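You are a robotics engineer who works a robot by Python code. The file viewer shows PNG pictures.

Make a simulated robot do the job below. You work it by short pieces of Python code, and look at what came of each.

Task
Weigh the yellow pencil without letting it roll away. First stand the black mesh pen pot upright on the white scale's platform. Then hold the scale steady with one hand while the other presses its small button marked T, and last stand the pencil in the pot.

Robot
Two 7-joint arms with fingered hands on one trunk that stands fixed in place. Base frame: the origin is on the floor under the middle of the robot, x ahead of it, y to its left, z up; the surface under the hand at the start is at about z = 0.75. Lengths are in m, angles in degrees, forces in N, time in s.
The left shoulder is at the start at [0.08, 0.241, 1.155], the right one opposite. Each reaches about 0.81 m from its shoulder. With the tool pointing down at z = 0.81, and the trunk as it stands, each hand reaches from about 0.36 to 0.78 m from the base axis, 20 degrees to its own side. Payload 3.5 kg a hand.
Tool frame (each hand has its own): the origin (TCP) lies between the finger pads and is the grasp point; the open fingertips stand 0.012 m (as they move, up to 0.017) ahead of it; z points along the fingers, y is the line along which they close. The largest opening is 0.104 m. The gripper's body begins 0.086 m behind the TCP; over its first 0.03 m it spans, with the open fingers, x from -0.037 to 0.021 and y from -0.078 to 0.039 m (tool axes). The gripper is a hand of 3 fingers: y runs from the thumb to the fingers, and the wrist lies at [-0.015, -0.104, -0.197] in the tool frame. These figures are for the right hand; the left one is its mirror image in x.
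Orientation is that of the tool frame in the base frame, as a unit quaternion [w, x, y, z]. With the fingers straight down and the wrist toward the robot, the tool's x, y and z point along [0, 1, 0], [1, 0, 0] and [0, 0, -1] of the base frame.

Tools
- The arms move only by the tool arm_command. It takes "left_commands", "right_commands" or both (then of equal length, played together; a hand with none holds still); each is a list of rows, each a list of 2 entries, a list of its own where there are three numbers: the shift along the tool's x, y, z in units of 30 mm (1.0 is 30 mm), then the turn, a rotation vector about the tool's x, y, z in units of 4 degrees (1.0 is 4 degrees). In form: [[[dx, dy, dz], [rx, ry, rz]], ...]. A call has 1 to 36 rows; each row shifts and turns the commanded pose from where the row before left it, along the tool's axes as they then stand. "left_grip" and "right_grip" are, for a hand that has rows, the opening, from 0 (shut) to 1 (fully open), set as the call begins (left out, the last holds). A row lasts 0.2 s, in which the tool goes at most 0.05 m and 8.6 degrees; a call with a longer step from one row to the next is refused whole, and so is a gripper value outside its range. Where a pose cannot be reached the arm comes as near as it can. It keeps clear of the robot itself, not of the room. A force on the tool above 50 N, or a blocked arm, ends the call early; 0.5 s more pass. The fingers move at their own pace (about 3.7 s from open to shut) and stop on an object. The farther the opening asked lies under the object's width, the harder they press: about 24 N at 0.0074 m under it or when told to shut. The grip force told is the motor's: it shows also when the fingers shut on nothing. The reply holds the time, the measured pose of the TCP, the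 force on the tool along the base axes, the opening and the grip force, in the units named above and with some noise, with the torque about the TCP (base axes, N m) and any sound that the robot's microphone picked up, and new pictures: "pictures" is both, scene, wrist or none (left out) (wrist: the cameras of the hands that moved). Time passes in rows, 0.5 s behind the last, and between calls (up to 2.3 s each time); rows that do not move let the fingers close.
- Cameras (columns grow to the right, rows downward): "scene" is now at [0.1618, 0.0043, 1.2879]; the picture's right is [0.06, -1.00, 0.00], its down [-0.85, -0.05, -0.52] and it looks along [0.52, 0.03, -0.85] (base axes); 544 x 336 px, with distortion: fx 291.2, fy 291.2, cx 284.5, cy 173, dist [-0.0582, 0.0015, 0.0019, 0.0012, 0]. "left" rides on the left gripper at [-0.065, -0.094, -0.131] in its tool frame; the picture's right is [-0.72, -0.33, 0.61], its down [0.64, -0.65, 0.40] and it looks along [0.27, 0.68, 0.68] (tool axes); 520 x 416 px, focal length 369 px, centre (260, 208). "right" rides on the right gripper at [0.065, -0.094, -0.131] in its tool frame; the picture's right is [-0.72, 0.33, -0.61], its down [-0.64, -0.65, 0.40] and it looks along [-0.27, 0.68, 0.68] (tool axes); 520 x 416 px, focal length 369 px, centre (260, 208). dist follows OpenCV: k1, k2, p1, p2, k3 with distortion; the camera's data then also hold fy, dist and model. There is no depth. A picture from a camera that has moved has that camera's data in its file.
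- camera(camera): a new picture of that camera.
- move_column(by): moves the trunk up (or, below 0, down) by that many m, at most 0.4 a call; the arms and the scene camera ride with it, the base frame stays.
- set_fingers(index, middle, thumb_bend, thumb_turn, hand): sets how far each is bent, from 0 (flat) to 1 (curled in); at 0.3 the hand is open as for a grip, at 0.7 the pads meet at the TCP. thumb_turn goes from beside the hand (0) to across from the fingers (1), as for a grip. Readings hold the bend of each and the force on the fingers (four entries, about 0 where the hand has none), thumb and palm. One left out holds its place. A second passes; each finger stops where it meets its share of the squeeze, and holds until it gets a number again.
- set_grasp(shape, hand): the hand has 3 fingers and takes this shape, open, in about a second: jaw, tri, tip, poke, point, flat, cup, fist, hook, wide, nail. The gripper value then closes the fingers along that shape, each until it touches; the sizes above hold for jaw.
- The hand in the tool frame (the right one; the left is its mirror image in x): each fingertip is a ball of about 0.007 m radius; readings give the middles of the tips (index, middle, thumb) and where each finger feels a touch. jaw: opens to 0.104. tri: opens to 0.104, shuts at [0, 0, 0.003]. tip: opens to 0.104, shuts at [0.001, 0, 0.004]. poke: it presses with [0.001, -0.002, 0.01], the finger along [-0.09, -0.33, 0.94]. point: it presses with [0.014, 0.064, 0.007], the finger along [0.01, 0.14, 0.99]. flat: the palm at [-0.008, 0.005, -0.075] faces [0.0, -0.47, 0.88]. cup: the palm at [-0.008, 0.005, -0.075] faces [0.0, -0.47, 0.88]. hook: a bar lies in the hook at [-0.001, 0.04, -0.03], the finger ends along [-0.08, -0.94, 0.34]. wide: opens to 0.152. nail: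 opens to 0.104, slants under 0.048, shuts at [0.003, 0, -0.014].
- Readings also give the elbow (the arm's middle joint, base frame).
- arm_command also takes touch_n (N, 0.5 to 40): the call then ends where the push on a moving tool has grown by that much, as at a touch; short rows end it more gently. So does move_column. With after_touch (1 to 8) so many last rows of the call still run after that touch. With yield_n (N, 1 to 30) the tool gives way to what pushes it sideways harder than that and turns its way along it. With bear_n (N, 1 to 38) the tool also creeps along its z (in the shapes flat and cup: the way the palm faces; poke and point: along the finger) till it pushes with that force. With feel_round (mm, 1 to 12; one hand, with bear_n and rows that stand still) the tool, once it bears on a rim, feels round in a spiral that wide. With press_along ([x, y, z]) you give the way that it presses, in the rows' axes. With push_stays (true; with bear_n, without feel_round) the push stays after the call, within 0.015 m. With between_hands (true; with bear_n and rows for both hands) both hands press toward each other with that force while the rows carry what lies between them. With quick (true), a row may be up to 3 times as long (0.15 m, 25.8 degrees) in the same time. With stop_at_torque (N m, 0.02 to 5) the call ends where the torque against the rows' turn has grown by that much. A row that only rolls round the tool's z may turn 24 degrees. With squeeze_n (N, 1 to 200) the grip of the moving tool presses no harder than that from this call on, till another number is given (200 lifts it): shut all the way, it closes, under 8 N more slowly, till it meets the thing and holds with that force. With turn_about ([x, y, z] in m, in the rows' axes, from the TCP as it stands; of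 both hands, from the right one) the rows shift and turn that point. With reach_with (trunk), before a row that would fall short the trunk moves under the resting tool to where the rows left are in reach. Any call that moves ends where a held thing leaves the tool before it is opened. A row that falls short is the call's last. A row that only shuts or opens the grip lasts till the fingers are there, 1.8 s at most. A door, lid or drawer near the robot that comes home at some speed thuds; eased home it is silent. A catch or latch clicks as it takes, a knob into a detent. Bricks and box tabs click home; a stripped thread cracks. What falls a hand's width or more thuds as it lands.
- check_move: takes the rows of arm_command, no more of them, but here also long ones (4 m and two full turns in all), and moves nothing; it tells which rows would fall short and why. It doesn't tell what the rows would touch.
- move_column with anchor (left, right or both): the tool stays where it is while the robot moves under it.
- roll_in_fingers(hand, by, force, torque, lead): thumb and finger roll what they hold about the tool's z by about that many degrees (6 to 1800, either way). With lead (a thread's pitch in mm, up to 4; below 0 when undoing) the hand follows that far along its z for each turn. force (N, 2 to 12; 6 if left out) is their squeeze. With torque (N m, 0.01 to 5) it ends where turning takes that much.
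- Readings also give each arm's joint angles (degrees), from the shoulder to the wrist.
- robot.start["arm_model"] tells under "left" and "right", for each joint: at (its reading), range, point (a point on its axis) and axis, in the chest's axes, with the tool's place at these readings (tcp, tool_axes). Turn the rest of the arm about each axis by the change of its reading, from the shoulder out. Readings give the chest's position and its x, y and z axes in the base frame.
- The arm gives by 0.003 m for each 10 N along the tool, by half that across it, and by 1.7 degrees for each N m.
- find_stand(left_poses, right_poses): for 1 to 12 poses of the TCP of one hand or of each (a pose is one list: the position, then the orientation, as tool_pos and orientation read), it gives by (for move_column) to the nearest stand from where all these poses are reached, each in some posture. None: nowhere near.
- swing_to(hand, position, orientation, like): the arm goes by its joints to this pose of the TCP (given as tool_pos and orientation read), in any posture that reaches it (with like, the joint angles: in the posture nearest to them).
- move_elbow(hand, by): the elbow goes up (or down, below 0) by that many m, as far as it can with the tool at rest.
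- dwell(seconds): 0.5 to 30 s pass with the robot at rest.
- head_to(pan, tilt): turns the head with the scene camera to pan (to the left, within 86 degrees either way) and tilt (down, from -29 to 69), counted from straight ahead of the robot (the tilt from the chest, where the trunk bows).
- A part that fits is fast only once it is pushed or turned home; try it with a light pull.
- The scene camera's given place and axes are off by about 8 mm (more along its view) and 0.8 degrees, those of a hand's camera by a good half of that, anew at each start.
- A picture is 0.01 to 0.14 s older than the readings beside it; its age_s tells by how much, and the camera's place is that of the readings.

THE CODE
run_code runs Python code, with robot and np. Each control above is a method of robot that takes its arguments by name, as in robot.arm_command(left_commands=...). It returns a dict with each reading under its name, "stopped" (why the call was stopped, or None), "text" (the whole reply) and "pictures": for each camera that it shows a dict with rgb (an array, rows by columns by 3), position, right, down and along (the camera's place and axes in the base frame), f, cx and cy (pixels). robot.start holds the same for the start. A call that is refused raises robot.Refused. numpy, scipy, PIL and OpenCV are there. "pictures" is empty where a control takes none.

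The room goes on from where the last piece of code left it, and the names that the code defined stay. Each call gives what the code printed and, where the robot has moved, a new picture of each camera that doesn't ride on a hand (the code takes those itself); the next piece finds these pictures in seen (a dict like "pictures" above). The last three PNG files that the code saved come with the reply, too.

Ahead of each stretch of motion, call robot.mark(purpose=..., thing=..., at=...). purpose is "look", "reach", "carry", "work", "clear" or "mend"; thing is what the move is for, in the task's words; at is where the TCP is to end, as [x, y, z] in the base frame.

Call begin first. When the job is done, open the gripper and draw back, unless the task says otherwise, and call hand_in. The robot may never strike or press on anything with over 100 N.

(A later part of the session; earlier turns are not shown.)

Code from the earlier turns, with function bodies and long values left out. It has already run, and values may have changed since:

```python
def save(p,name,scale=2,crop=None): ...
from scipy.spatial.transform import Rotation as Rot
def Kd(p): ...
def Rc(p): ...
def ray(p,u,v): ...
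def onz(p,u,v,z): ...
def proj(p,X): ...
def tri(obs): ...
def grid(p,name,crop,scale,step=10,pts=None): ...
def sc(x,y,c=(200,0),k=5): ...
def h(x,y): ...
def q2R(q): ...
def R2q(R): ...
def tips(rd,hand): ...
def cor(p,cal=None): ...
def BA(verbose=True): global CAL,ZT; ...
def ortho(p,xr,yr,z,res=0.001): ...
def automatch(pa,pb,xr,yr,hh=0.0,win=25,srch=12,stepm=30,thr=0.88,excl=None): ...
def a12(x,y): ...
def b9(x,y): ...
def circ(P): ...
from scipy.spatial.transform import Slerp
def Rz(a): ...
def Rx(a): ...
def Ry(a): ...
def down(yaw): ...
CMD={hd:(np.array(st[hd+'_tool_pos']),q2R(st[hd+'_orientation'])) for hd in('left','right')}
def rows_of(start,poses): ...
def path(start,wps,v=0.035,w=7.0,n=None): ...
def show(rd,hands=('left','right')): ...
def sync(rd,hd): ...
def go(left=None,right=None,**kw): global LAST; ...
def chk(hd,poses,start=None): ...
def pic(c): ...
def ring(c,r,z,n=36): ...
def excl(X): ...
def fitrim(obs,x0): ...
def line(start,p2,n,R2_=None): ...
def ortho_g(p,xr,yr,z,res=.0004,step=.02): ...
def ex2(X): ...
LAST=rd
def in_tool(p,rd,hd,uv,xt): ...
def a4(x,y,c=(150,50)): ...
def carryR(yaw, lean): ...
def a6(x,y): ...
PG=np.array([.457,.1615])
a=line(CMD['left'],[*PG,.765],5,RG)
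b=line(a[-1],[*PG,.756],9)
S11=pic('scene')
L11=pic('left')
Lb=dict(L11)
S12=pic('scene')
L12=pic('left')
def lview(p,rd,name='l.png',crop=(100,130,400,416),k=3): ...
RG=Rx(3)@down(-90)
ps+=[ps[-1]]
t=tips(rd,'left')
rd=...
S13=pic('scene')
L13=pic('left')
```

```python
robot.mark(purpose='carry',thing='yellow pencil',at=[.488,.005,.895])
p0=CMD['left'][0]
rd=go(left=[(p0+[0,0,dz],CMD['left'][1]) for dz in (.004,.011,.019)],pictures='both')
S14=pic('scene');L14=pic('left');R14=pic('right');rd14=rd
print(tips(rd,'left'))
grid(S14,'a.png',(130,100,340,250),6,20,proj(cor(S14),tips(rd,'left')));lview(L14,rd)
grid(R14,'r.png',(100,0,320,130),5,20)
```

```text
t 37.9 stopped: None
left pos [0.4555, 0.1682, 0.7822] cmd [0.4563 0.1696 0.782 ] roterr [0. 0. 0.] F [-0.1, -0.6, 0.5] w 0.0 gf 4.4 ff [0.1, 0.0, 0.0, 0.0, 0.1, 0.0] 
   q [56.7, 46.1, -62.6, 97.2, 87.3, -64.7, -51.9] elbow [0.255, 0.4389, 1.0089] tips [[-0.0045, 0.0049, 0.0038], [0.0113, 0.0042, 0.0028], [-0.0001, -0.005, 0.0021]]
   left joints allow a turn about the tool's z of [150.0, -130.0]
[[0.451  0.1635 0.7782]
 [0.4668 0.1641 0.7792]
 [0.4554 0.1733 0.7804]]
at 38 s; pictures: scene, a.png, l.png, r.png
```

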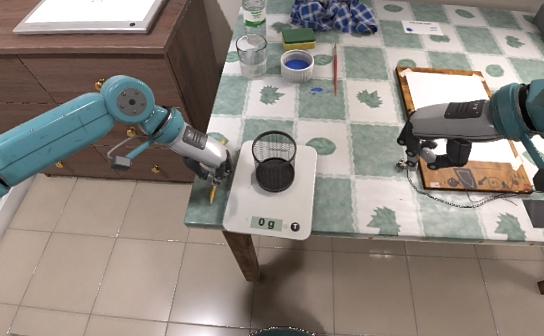

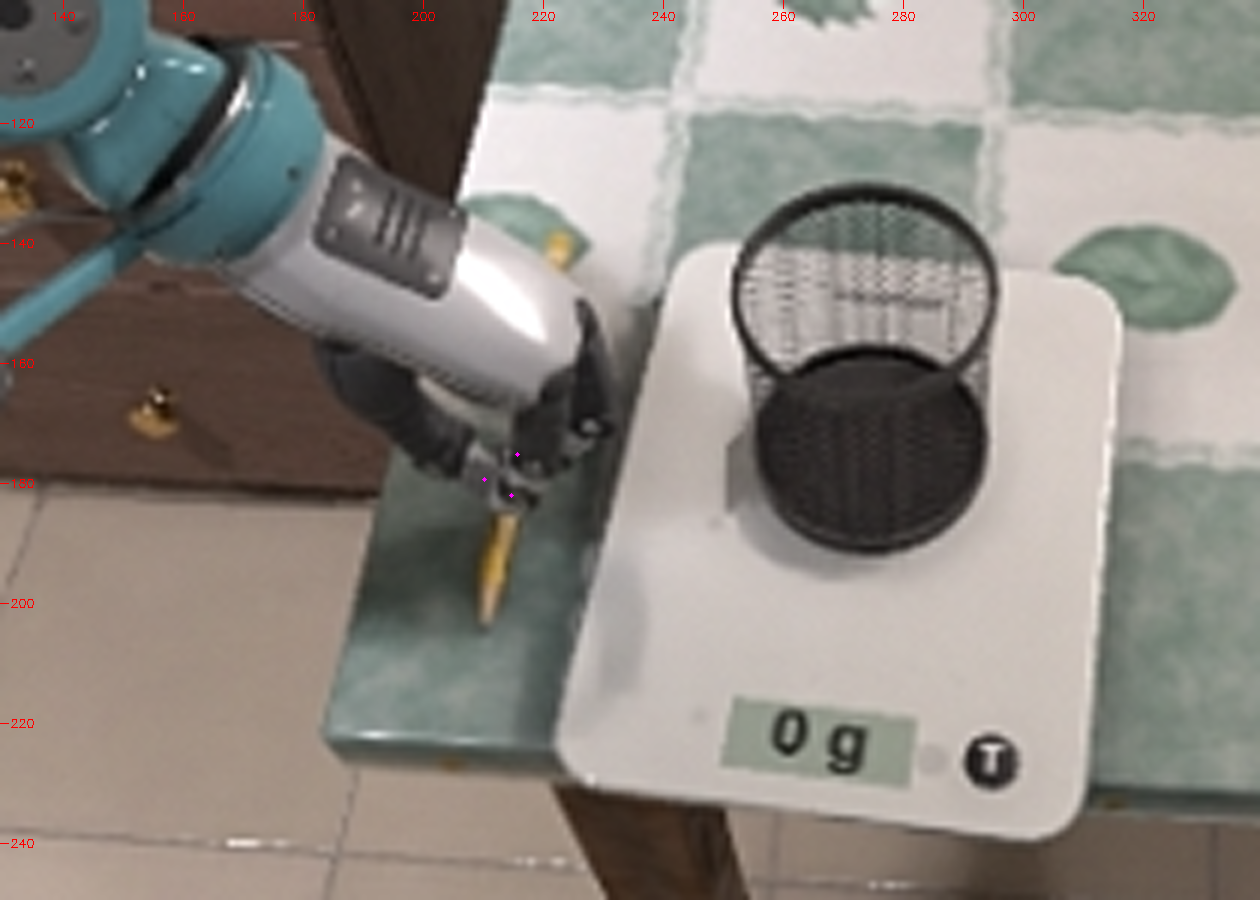

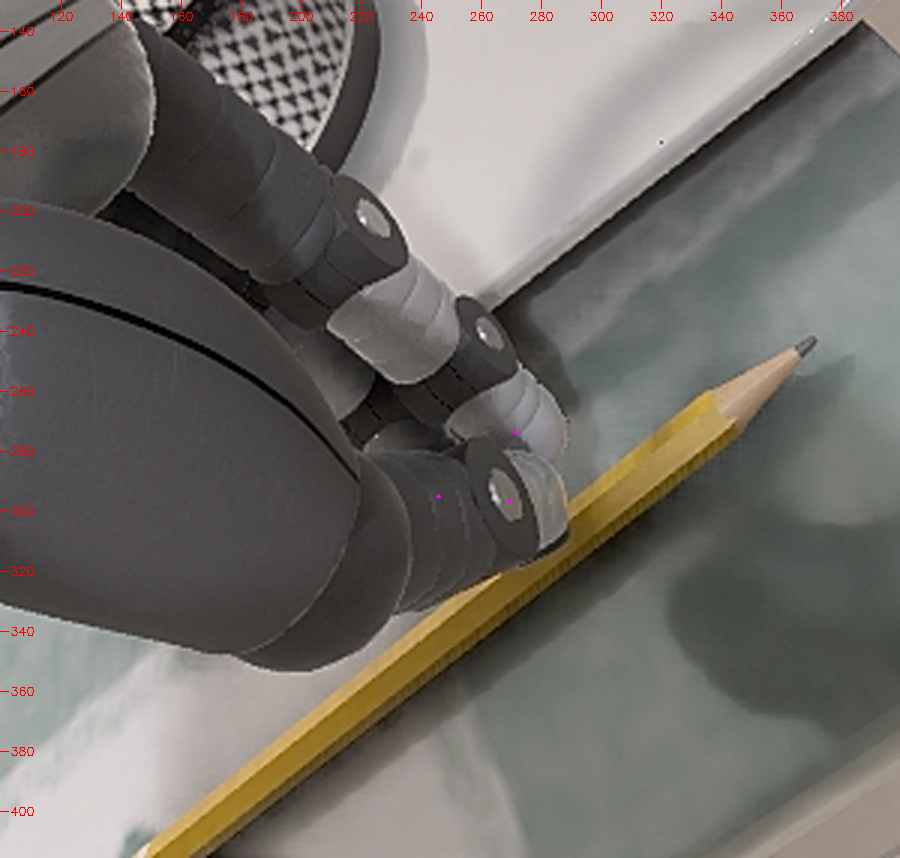

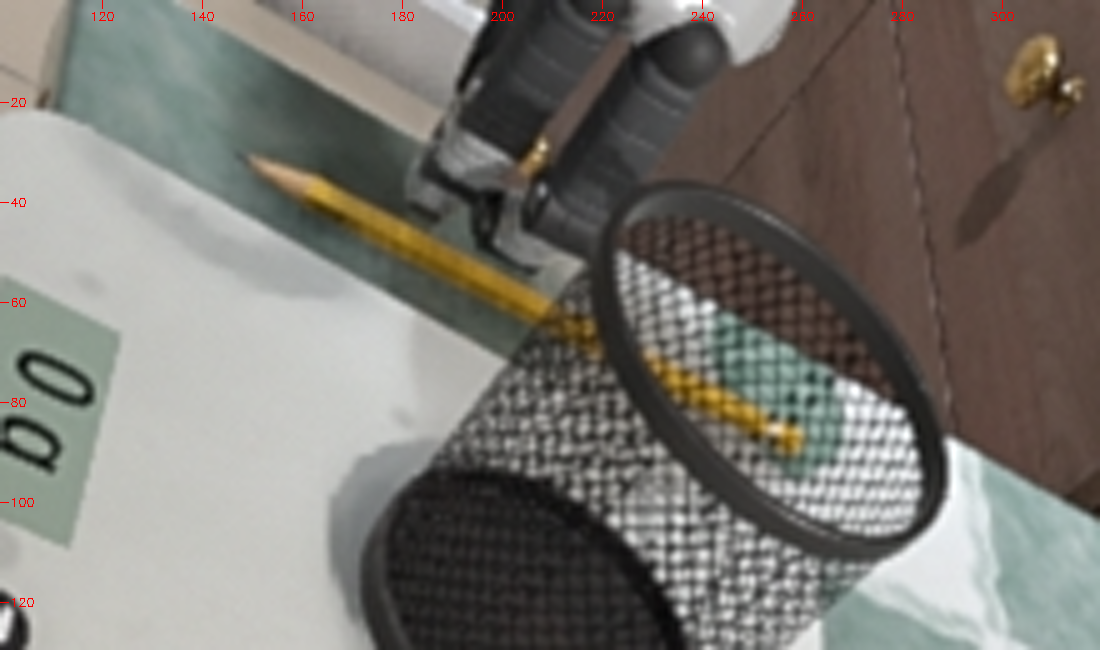

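```python
ZTAB=.750
def l3(x,y): return (100+x/3-.5,130+y/3-.5)
print('pen L',[onz(cor(L14),*l3(*uv),ZTAB+.0036) for uv in [(817,338),(726,414),(400,657),(160,860)]])
print('pen S',[onz(cor(S14),*a6(*uv),ZTAB+.0036) for uv in [(485,630),(495,573),(561,235)]])
print('pen R',[onz(cor(R14),100+x/5-.5,y/5-.5,ZTAB+.0036) for x,y in [(236,153),(315,189),(500,290),(800,442)]])
robot.mark(purpose='mend',thing='yellow pencil',at=[.464,.171,.745])
rd=go(left=line(CMD['left'],[.464,.171,.795],2,down(-90)),left_grip=.2)
rd=robot.set_grasp(shape='nail',hand='left');LAST=rd;show(rd,['left'])
rd=go(left=[CMD['left']],left_grip=.17,squeeze_n=200)
S15=pic('scene');L15=pic('left');R15=pic('right');rd15=rd
print(tips(rd,'left'))
grid(S15,'a.png',(130,100,340,250),6,20,proj(cor(S15),tips(rd,'left')));lview(L15,rd)
grid(R15,'r.png',(100,0,320,130),5,20)
```

```text
pen L [array([0.4098, 0.1689, 0.7536]), array([0.4282, 0.1697, 0.7536]), array([0.5008, 0.1681, 0.7536]), array([0.5672, 0.1707, 0.7536])]
pen S [array([0.4117, 0.1703, 0.7536]), array([0.4336, 0.171 , 0.7536]), array([0.5831, 0.174 , 0.7536])]
pen R [array([0.4101, 0.1684, 0.7536]), array([0.4302, 0.1705, 0.7536]), array([0.4817, 0.1694, 0.7536]), array([0.5813, 0.1722, 0.7536])]
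t 38.8 stopped: None
left pos [0.465, 0.1708, 0.7944] cmd [0.464 0.171 0.795] roterr [-0.1 -0.  -0. ] F [-0.6, -0.1, -0.3] w 0.0188 gf 0.0 ff [0.1, 0.0, 0.0, 0.0, 0.0, 0.0] 
   q [56.9, 46.5, -60.5, 95.5, 91.6, -65.2, -55.2] elbow [0.2579, 0.4418, 1.0076] tips [[-0.0067, 0.0173, 0.0036], [0.0113, 0.0183, 0.0041], [0.0001, -0.0184, 0.0038]]
   left joints allow a turn about the tool's z of [140.0, -130.0]
t 39.7 stopped: None
left pos [0.4649, 0.1708, 0.7944] cmd [0.464 0.171 0.795] roterr [-0.1 -0.  -0. ] F [-0.1, 0.9, -0.2] w 0.0899 gf 0.0 ff [0.1, 0.1, 0.0, 0.1, 0.1, 0.1] 
   q [56.9, 46.5, -60.5, 95.6, 91.5, -65.2, -55.2] elbow [0.2579, 0.4418, 1.0076] tips [[0.0002, 0.0576, 0.0024], [0.0089, -0.0049, -0.0431], [0.0001, -0.0574, 0.0025]]
t 41.8 stopped: None
left pos [0.465, 0.1707, 0.7943] cmd [0.464 0.171 0.795] roterr [-0.1 -0.  -0. ] F [-1.0, -1.3, -0.4] w 0.0185 gf 0.1 ff [0.0, 0.0, 0.0, 0.0, 0.1, 0.0] 
   q [56.9, 46.5, -60.5, 95.6, 91.5, -65.2, -55.2] elbow [0.2579, 0.4418, 1.0076] tips [[-0.0028, 0.0169, -0.0142], [0.0094, -0.0031, -0.0463], [-0.0025, -0.0167, -0.015]]
   left_mean force [0.12, -0.04, 0.2]
   right_mean force [-0.27, 0.16, -0.01]
   left joints allow a turn about the tool's z of [140.0, -130.0]
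[[0.4622 0.1538 0.8085]
 [0.4744 0.1739 0.8406]
 [0.4625 0.1874 0.8093]]
at 42 s; pictures: scene, a.png, l.png, r.png
```

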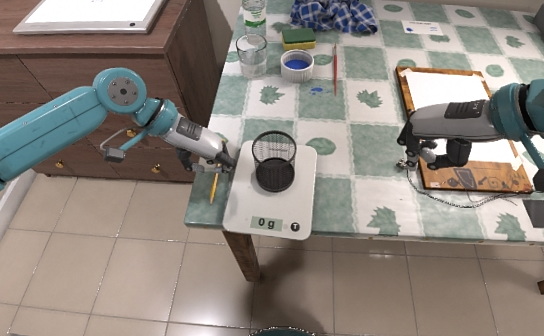

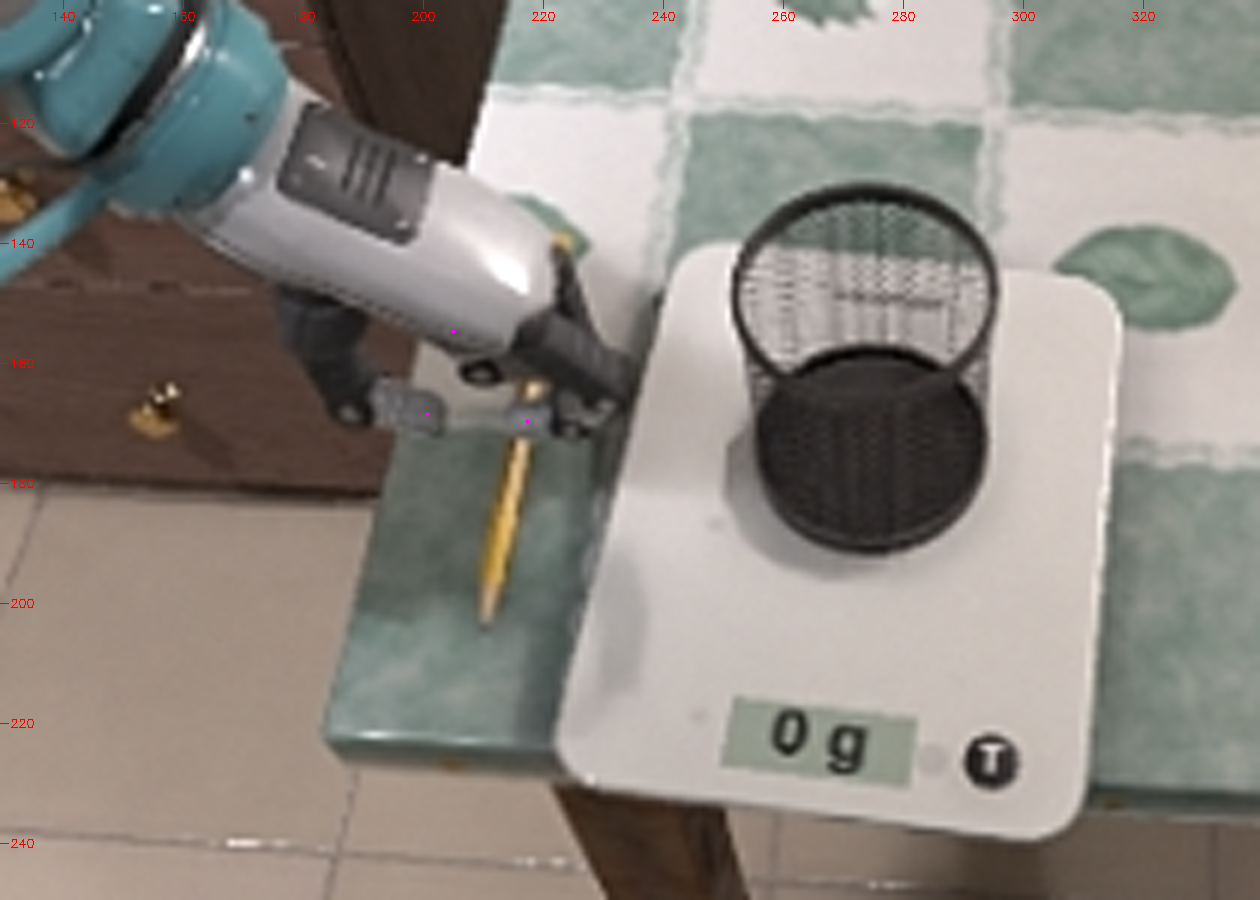

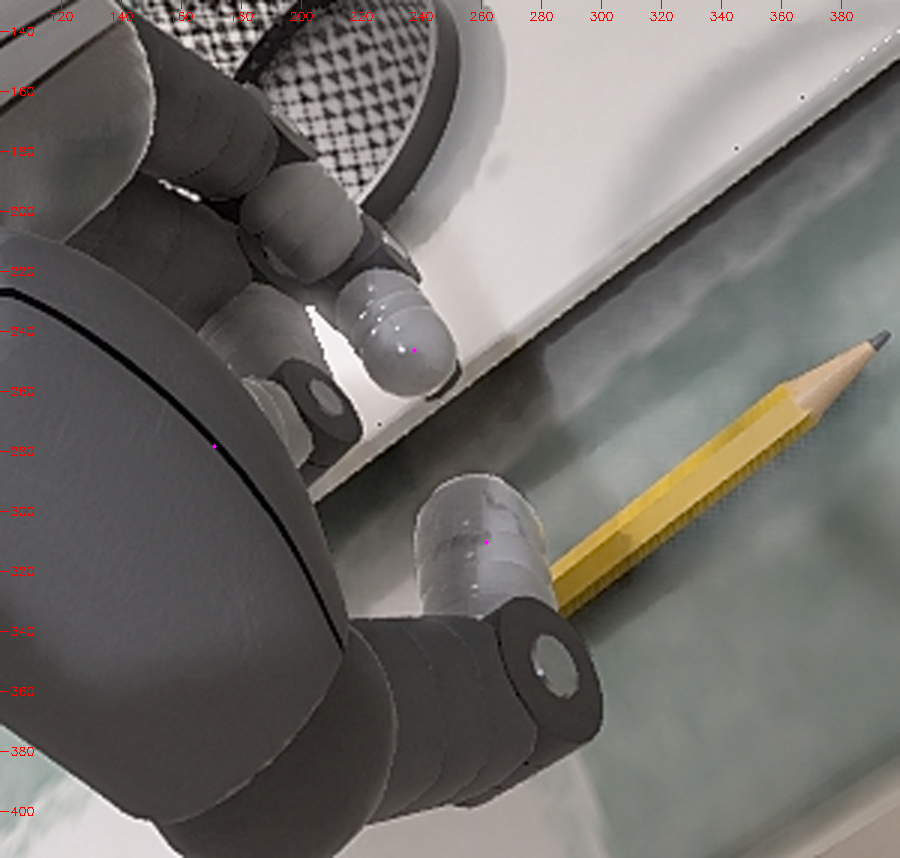

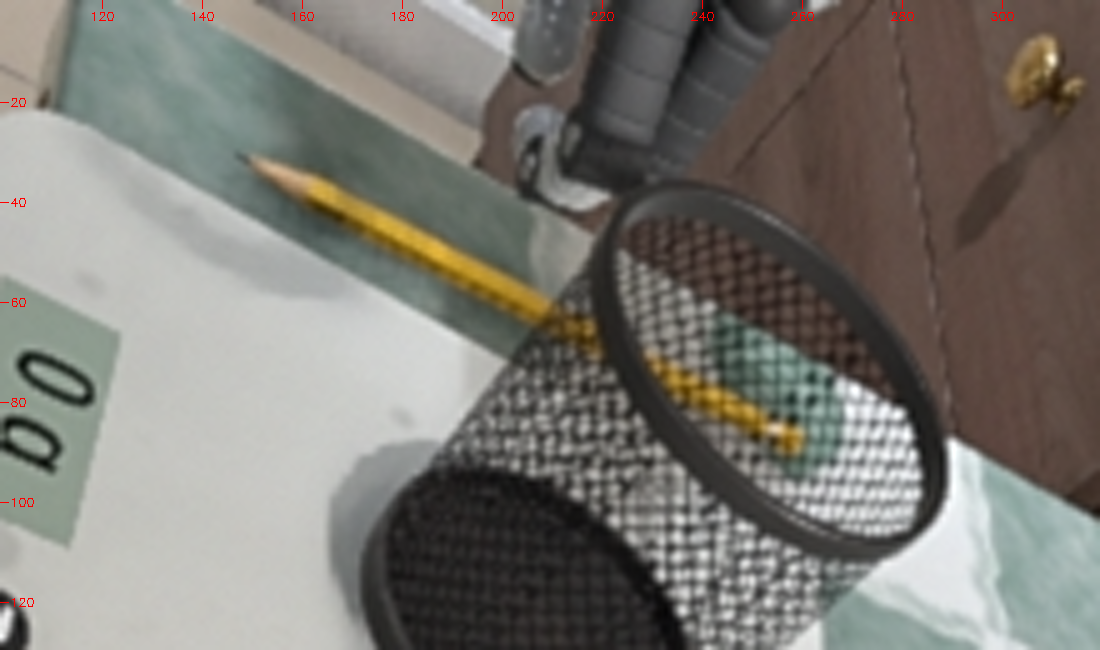

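```python
def r5(x,y): return (100+x/5-.5,y/5-.5)
for nm,o in [('DIP',[(S15,*a6(573,429)),(L15,*l3(396,251)),(R15,*r5(523,172))]),('PIP',[(S15,*a6(606,406)),(L15,*l3(287,124)),(R15,*r5(568,140))]),('thIP',[(S15,*a6(349,414)),(L15,*l3(555,666))]),('midDIP',[(S15,*a6(482,374)),(L15,*l3(323,398))])]:
    X,e=tri([(cor(p),u,v) for p,u,v in o]);print(nm,X,q2R(rd15['left_orientation']).T@(X-rd15['left_tool_pos']),e)
print([onz(cor(L15),*l3(*uv),ZTAB+.0036) for uv in [(890,332),(800,403),(560,590)]])
```

```text
DIP [0.4577 0.1372 0.8099] [-0.0073  0.0336 -0.0156] [0.0015, 0.0004, 0.0016]
PIP [0.4553 0.1227 0.8309] [-0.0097  0.0481 -0.0366] [0.0004, 0.0004, 0.0006]
thIP [0.4556 0.2099 0.8181] [-0.0094 -0.0392 -0.0238] [0.0, 0.0]
midDIP [0.4676 0.1663 0.8268] [ 0.0026  0.0045 -0.0325] [0.0003, 0.0003]
[array([0.4109, 0.1683, 0.7536]), array([0.4292, 0.1686, 0.7536]), array([0.4831, 0.1693, 0.7536])]
at 42 s; pictures: none, as the robot has not moved
```

```python
robot.mark(purpose='mend',thing='yellow pencil',at=[.461,.183,.743])
RG=down(-90)
ps=[([x,y,z],RG) for x,y,z in [(.463,.1715,.783),(.462,.172,.771),(.461,.1725,.760),(.461,.1732,.755),(.461,.1752,.751),(.461,.1777,.7478),(.461,.180,.7468),(.461,.1825,.7463),(.461,.1845,.7457),(.461,.1835,.7447),(.461,.183,.7437),(.461,.183,.7427),(.461,.183,.7417),(.461,.183,.7407),(.461,.183,.7397)]]
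rd=go(left=ps,touch_n=2.5,pictures='both')
S16=pic('scene');L16=pic('left');R16=pic('right');rd16=rd
print(tips(rd,'left'))
grid(S16,'a.png',(130,100,340,250),6,20,proj(cor(S16),tips(rd,'left')));lview(L16,rd)
grid(R16,'r.png',(100,0,320,130),5,20)
```

```text
t 46.0 stopped: stopped in row 14 (left hand): the force on the tool changed by as much as was asked; the commanded pose now lies on the row's line, as far along as the tool got
left pos [0.4607, 0.1823, 0.7431] cmd [0.4607 0.1823 0.7431] roterr [0. 0. 0.] F [-0.8, 0.1, 1.4] w 0.0182 gf 0.1 ff [1.2, 0.1, 0.0, 0.0, 0.0, 0.0] 
   q [52.0, 45.1, -60.9, 89.4, 91.0, -61.6, -62.6] elbow [0.2458, 0.4356, 0.993] tips [[-0.0028, 0.0169, -0.0142], [0.0086, -0.0041, -0.0469], [-0.003, -0.0171, -0.0149]]
   left_touch [[-0.0057, 0.0118, -0.0074], None, None]
   left joints allow a turn about the tool's z of [140.0, -170.0]
   stopped in row 14 (left hand) the force on the tool changed by as much as was asked; the commanded pose now lies on the row's line, as far along as the tool got
[[0.4579 0.1654 0.7573]
 [0.4693 0.1865 0.79  ]
 [0.4577 0.1994 0.758 ]]
at 46 s; pictures: scene, a.png, l.png, r.png
```

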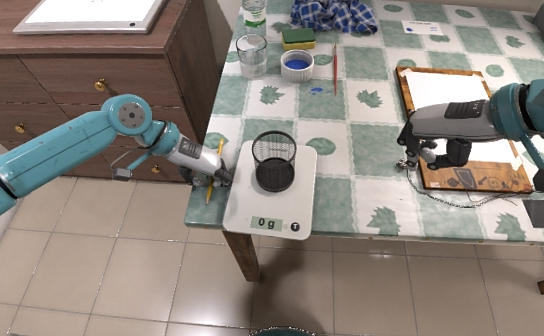

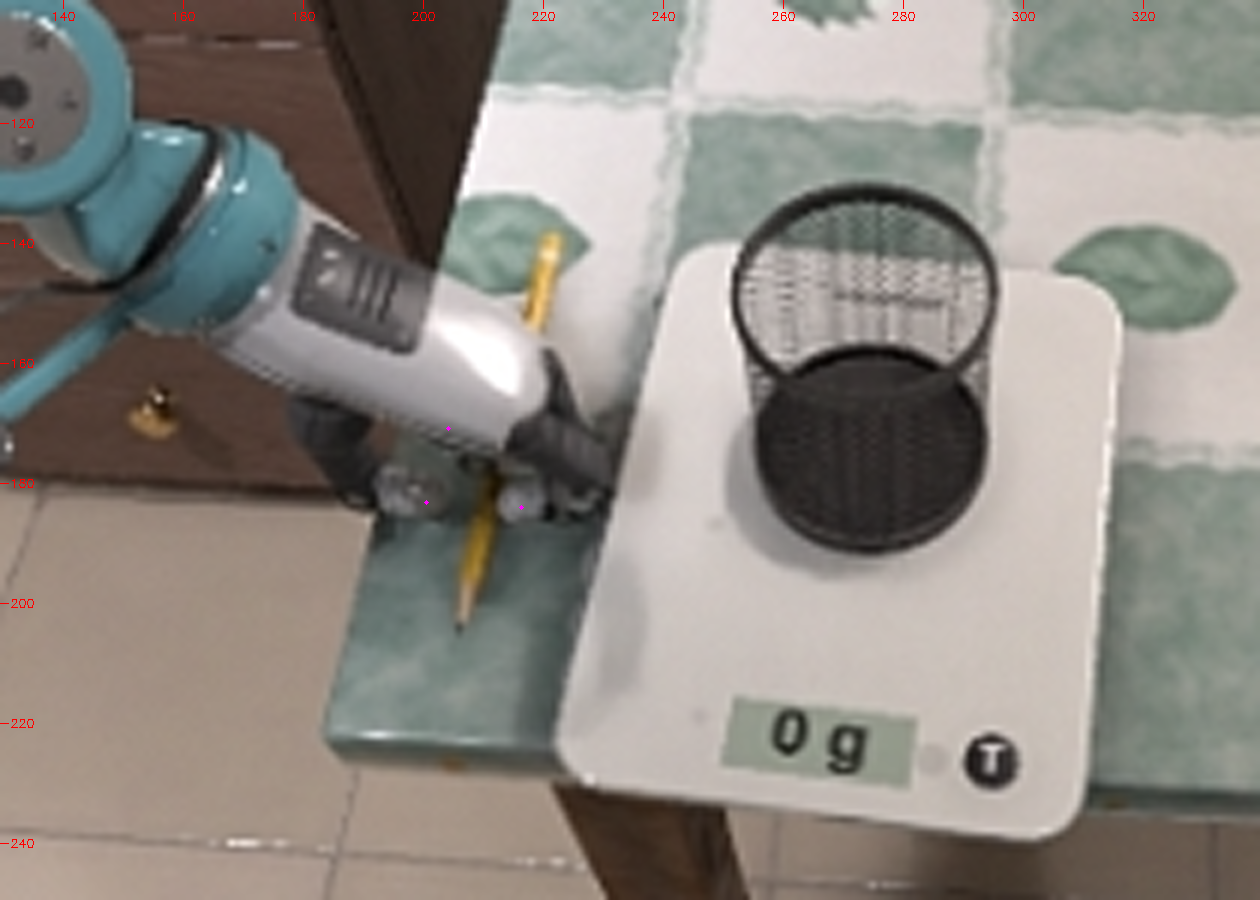

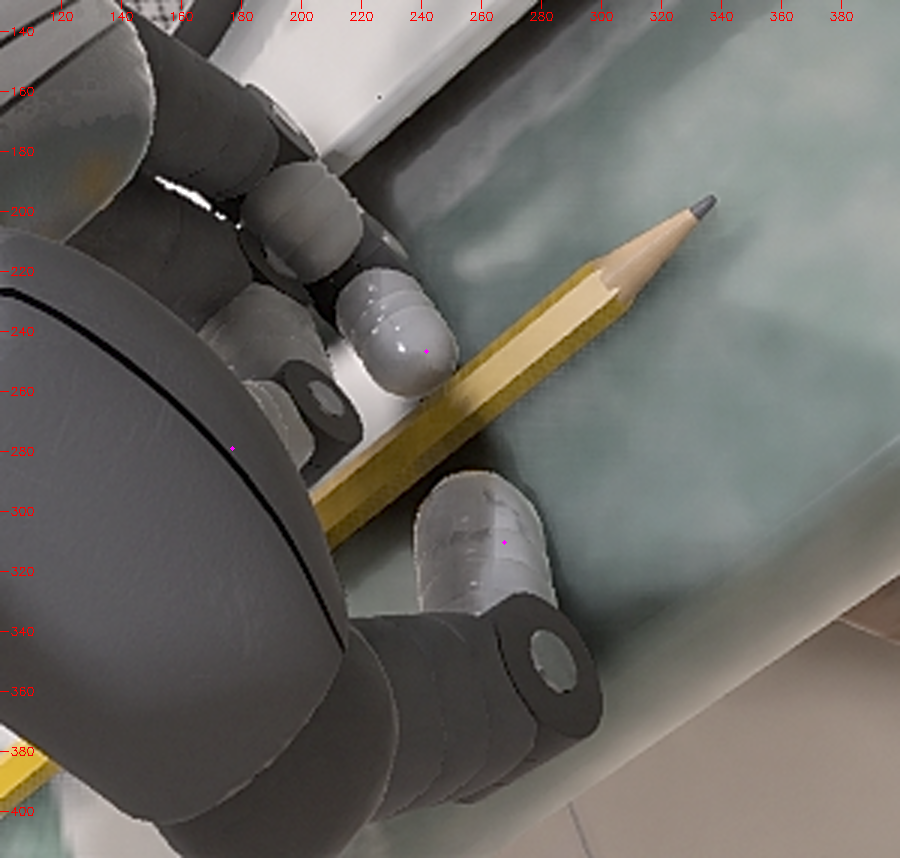

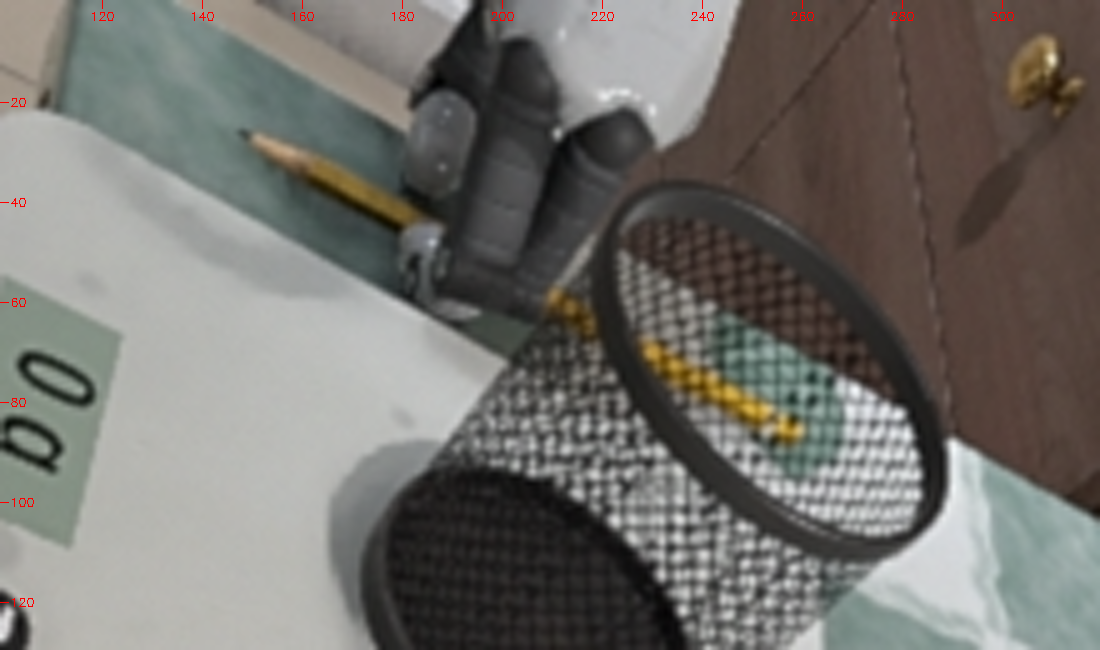

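```python
robot.mark(purpose='reach',thing='yellow pencil',at=[.461,.1823,.743])
rd=go(left=[(CMD['left'][0],Rx(-.7)@CMD['left'][1])]*2,bear_n=3)
rd=go(left=[CMD['left']]*3,left_grip=0,squeeze_n=5,bear_n=3,pictures='both')
S17=pic('scene');L17=pic('left');R17=pic('right');rd17=rd
print(tips(rd,'left'))
grid(S17,'a.png',(130,100,340,250),6,20,proj(cor(S17),tips(rd,'left')));lview(L17,rd)
```

```text
t 46.8 stopped: None
left pos [0.4606, 0.1824, 0.7432] cmd [0.4606 0.1824 0.7432] roterr [0. 0. 0.] F [-0.8, -0.1, 3.9] w 0.0182 gf 0.1 ff [3.8, 0.0, 0.0, 0.0, 0.0, 0.0] 
   q [51.6, 45.2, -60.6, 89.2, 91.7, -61.4, -63.4] elbow [0.2462, 0.4383, 0.9949] tips [[-0.0028, 0.0169, -0.0142], [0.0086, -0.0041, -0.0469], [-0.003, -0.0171, -0.0149]]
   left_touch [[-0.0059, 0.0123, -0.0065], None, None]
   left joints allow a turn about the tool's z of [140.0, -170.0]
t 48.7 stopped: None
left pos [0.4605, 0.1824, 0.743] cmd [0.4605 0.1824 0.743 ] roterr [0. 0. 0.] F [-0.6, 0.3, 4.8] w 0.0034 gf 5.6 ff [6.8, 0.0, 0.0, 0.0, 5.1, 0.0] 
   q [51.7, 45.2, -60.6, 89.2, 91.6, -61.4, -63.3] elbow [0.2462, 0.4383, 0.9949] tips [[-0.0046, 0.007, -0.0132], [0.0084, -0.0027, -0.0549], [-0.0025, -0.0118, -0.0154]]
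   left_mean force [0.14, -0.01, 3.1]
   left_touch [[-0.0033, 0.0038, -0.0097], None, [-0.003, -0.0061, -0.0124]]
   right_mean force [0.05, 0.2, 0.06]
   left joints allow a turn about the tool's z of [140.0, -170.0]
[[0.4559 0.1755 0.7563]
 [0.4689 0.1855 0.7979]
 [0.458  0.1943 0.7583]]
at 49 s; pictures: scene, a.png, l.png
```

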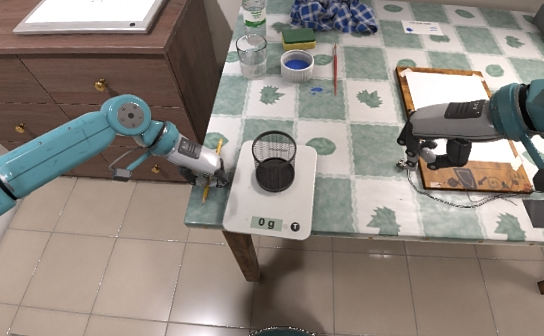

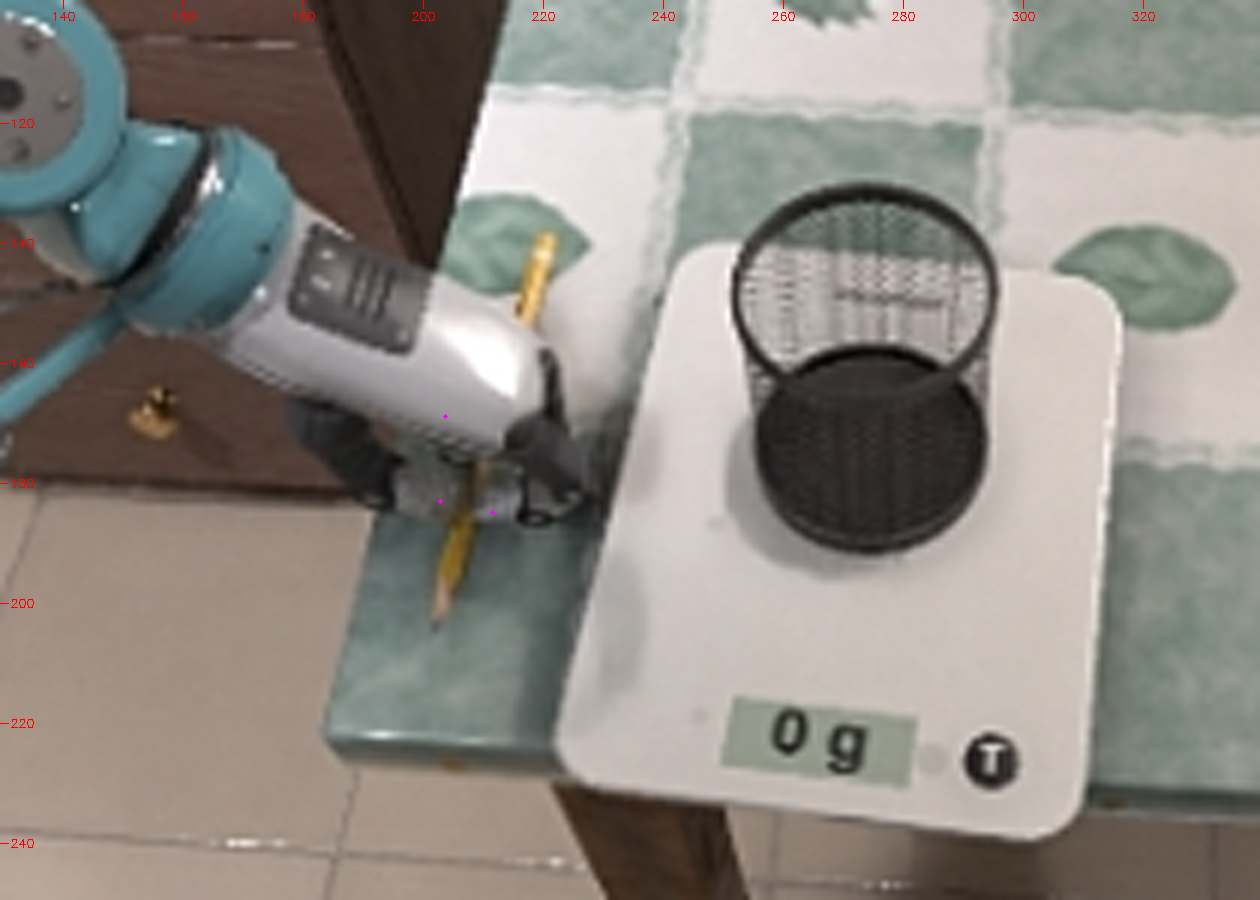

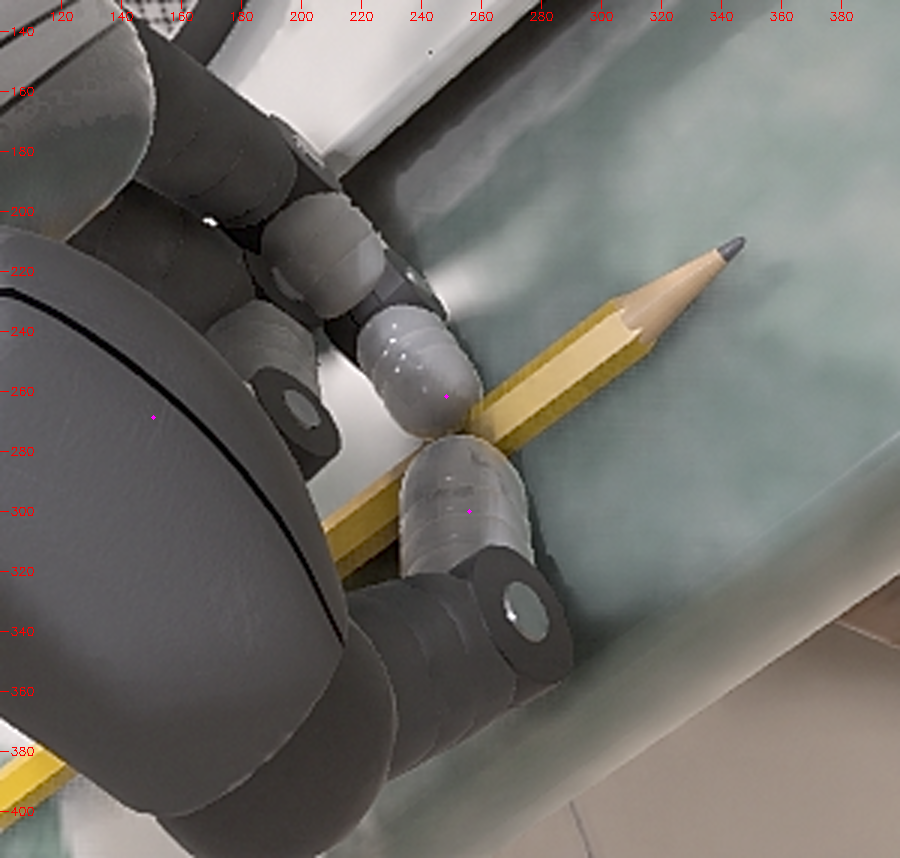

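```python
robot.mark(purpose='carry',thing='yellow pencil',at=[.488,-.005,.89])
p0=CMD['left'][0]
rd=go(left=[(p0+[0,0,dz],CMD['left'][1]) for dz in (.008,.016,.024)],pictures='both')
S18=pic('scene');L18=pic('left');R18=pic('right');rd18=rd
print(tips(rd,'left'))
grid(S18,'a.png',(130,100,340,250),6,20,proj(cor(S18),tips(rd,'left')));lview(L18,rd)
grid(R18,'r.png',(100,0,320,130),5,20)
```

```text
t 49.7 stopped: None
left pos [0.4595, 0.1836, 0.7667] cmd [0.4605 0.1824 0.767 ] roterr [-0.   0.   0.1] F [-0.2, -0.3, -0.5] w 0.0027 gf 4.9 ff [3.3, 0.0, 0.0, 0.1, 3.3, 0.1] 
   q [53.1, 46.8, -59.7, 92.7, 91.8, -63.2, -60.4] elbow [0.2456, 0.4429, 1.0039] tips [[-0.0046, 0.007, -0.0132], [0.0086, -0.0029, -0.0574], [-0.0035, -0.011, -0.0148]]
   left_touch [[-0.0016, 0.0019, -0.0095], None, [-0.0004, -0.0045, -0.0102]]
   left joints allow a turn about the tool's z of [140.0, -140.0]
[[0.4549 0.1767 0.78  ]
 [0.4681 0.187  0.8241]
 [0.456  0.1947 0.7814]]
at 50 s; pictures: scene, a.png, l.png, r.png
```

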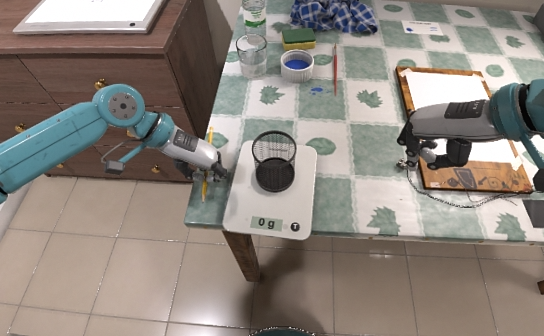

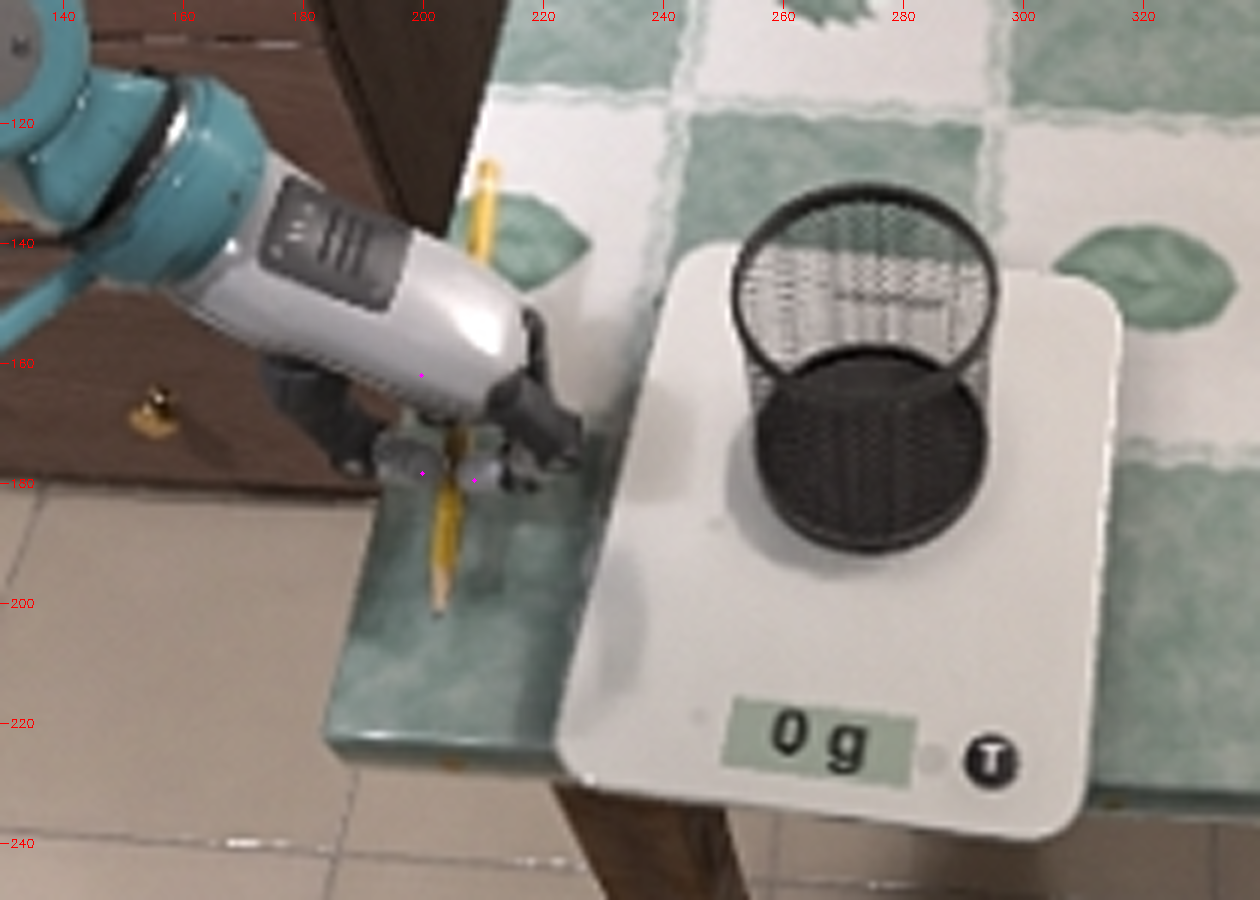

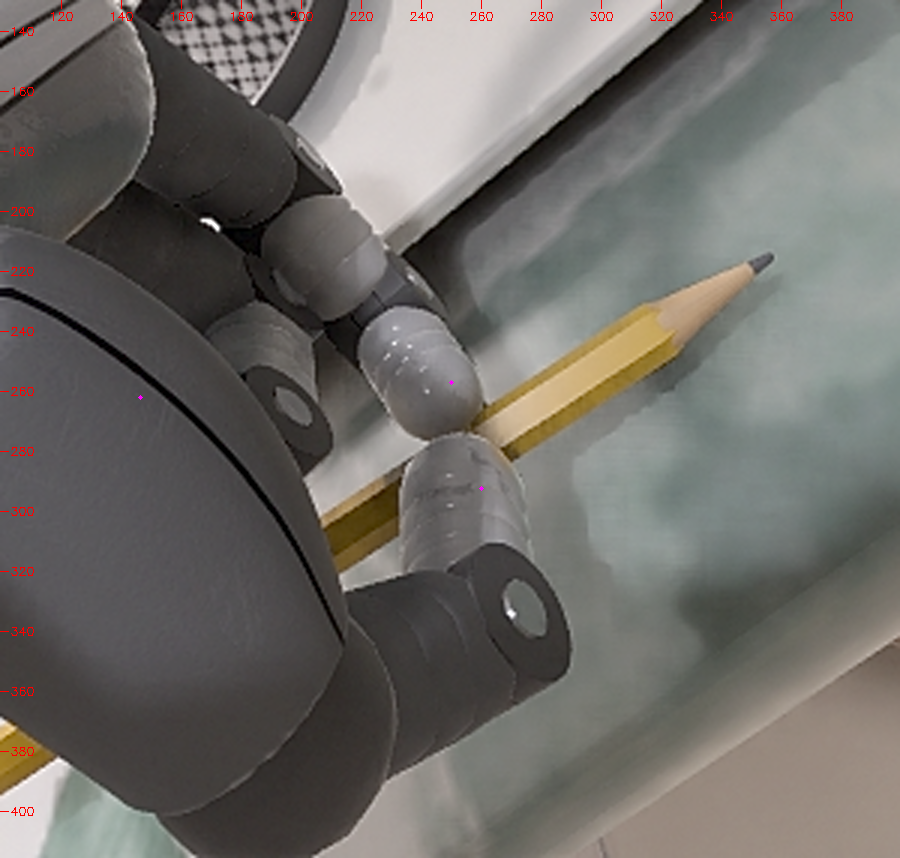

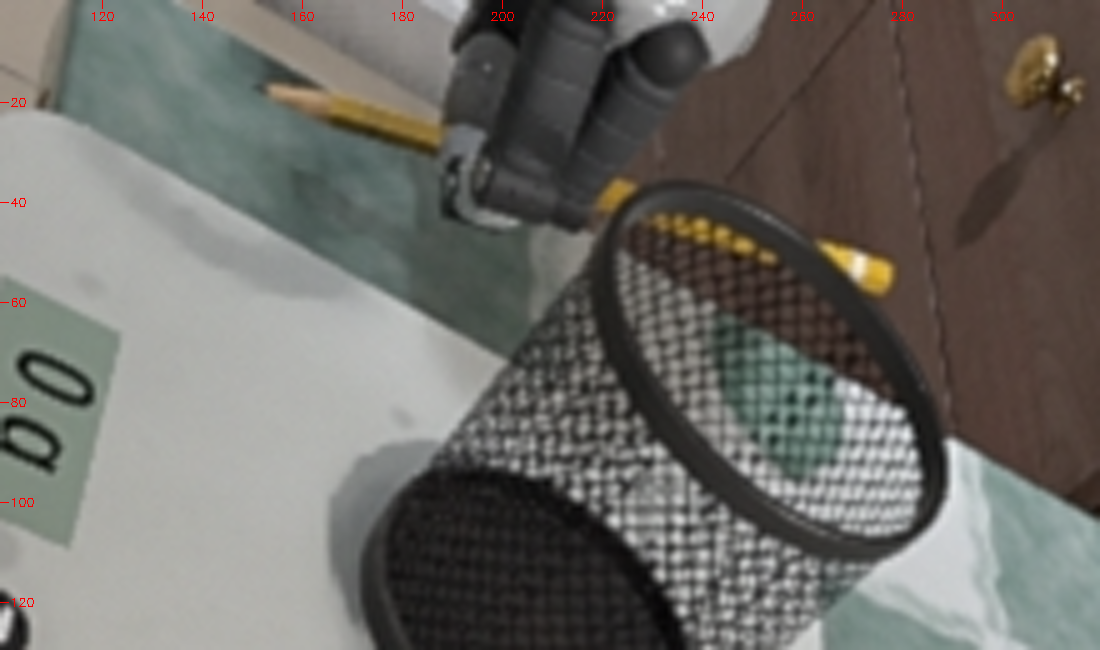

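```python
def toolc(X,rd): return q2R(rd['left_orientation']).T@(X-np.array(rd['left_tool_pos']))
Tp,e1=tri([(cor(S18),*a6(437,622)),(cor(L18),*l3(775,256)),(cor(R18),*r5(252,87))])
En,e2=tri([(cor(S18),*a6(490,161)),(cor(R18),*r5(890,279))])
print(Tp,e1,En,e2,np.linalg.norm(Tp-En))
Tt,Et=toolc(Tp,rd18),toolc(En,rd18);dt=(Et-Tt)/np.linalg.norm(Et-Tt);print(Tt,Et,dt)
PC=np.array([.4805,.042]);ZRIM=.8665
RF=carryR(-110,24)
print('pencil dir',RF@dt,np.degrees(np.arccos(-(RF@dt)[2])))
def poseE(E,R): return (np.array(E)-R@Et,R)
sl=Slerp([0,1],Rot.from_matrix([CMD['left'][1],RF]))
Ew=[([.572,.135,.858],.25),([.525,.08,.893],.7),([PC[0]+.003,PC[1]+.008,.885],1.)]
wps=[poseE(E,sl(f).as_matrix()) for E,f in Ew]
pl=path(CMD['left'],wps,v=.028,w=6.5)
for p,R in pl: print(p,p+R@Et,round(np.linalg.norm((p+R@Et)[:2]-PC),3))
chk('left',pl+[poseE([*PC,.773],RF)])
```

```text
[0.4099 0.1832 0.7625] [0.0012, 0.0012, 0.0009] [0.578  0.1912 0.8018] [0.0004, 0.0004] 0.1727810179890881
[-0.0496  0.0003  0.0042] [ 0.1185 -0.0073 -0.0352] [ 0.9726 -0.0441 -0.2281]
pencil dir [ 0.1652  0.5826 -0.7958] 37.269905911426164
[0.4601 0.1754 0.7739] [0.579  0.1854 0.8068] 0.174
[0.4592 0.1617 0.7874] [0.5787 0.1769 0.8159] 0.167
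[0.4579 0.1418 0.8071] [0.5777 0.1647 0.8286] 0.157
[0.4569 0.1229 0.8261] [0.5761 0.1531 0.8403] 0.147
[0.4561 0.1051 0.8441] [0.5739 0.1424 0.8508] 0.137
[0.4556 0.0887 0.8611] [0.5712 0.1331 0.8597] 0.129
[0.4553 0.0727 0.8783] [0.5669 0.125  0.867 ] 0.12
[0.455  0.057  0.8957] [0.5615 0.1164 0.8745] 0.11
[0.4548 0.042  0.9124] [0.5551 0.1076 0.8814] 0.099
[0.4546 0.028  0.9279] [0.5476 0.0989 0.8873] 0.088
[0.4544 0.0156 0.9413] [0.5392 0.0907 0.8914] 0.076
[0.4543 0.0049 0.9521] [0.5299 0.0833 0.8932] 0.064
[ 0.4545 -0.0037  0.9598] [0.5201 0.0768 0.8925] 0.053
[ 0.4556 -0.0115  0.9665] [0.5107 0.0701 0.8914] 0.041
[ 0.4576 -0.0182  0.9723] [0.5016 0.0633 0.8901] 0.03
[ 0.4601 -0.0238  0.9766] [0.4926 0.0565 0.8881] 0.019
[ 0.462  -0.0268  0.9784] [0.4865 0.0521 0.8862] 0.012
[ 0.4629 -0.028   0.9789] [0.4835 0.05   0.885 ] 0.009
every row is in reach
left fingertips at the last pose, as now bent (base frame): [[0.471, -0.027, 0.875], [0.477, 0.018, 0.881], [0.455, -0.02, 0.875]]
at 50 s; pictures: scene
```

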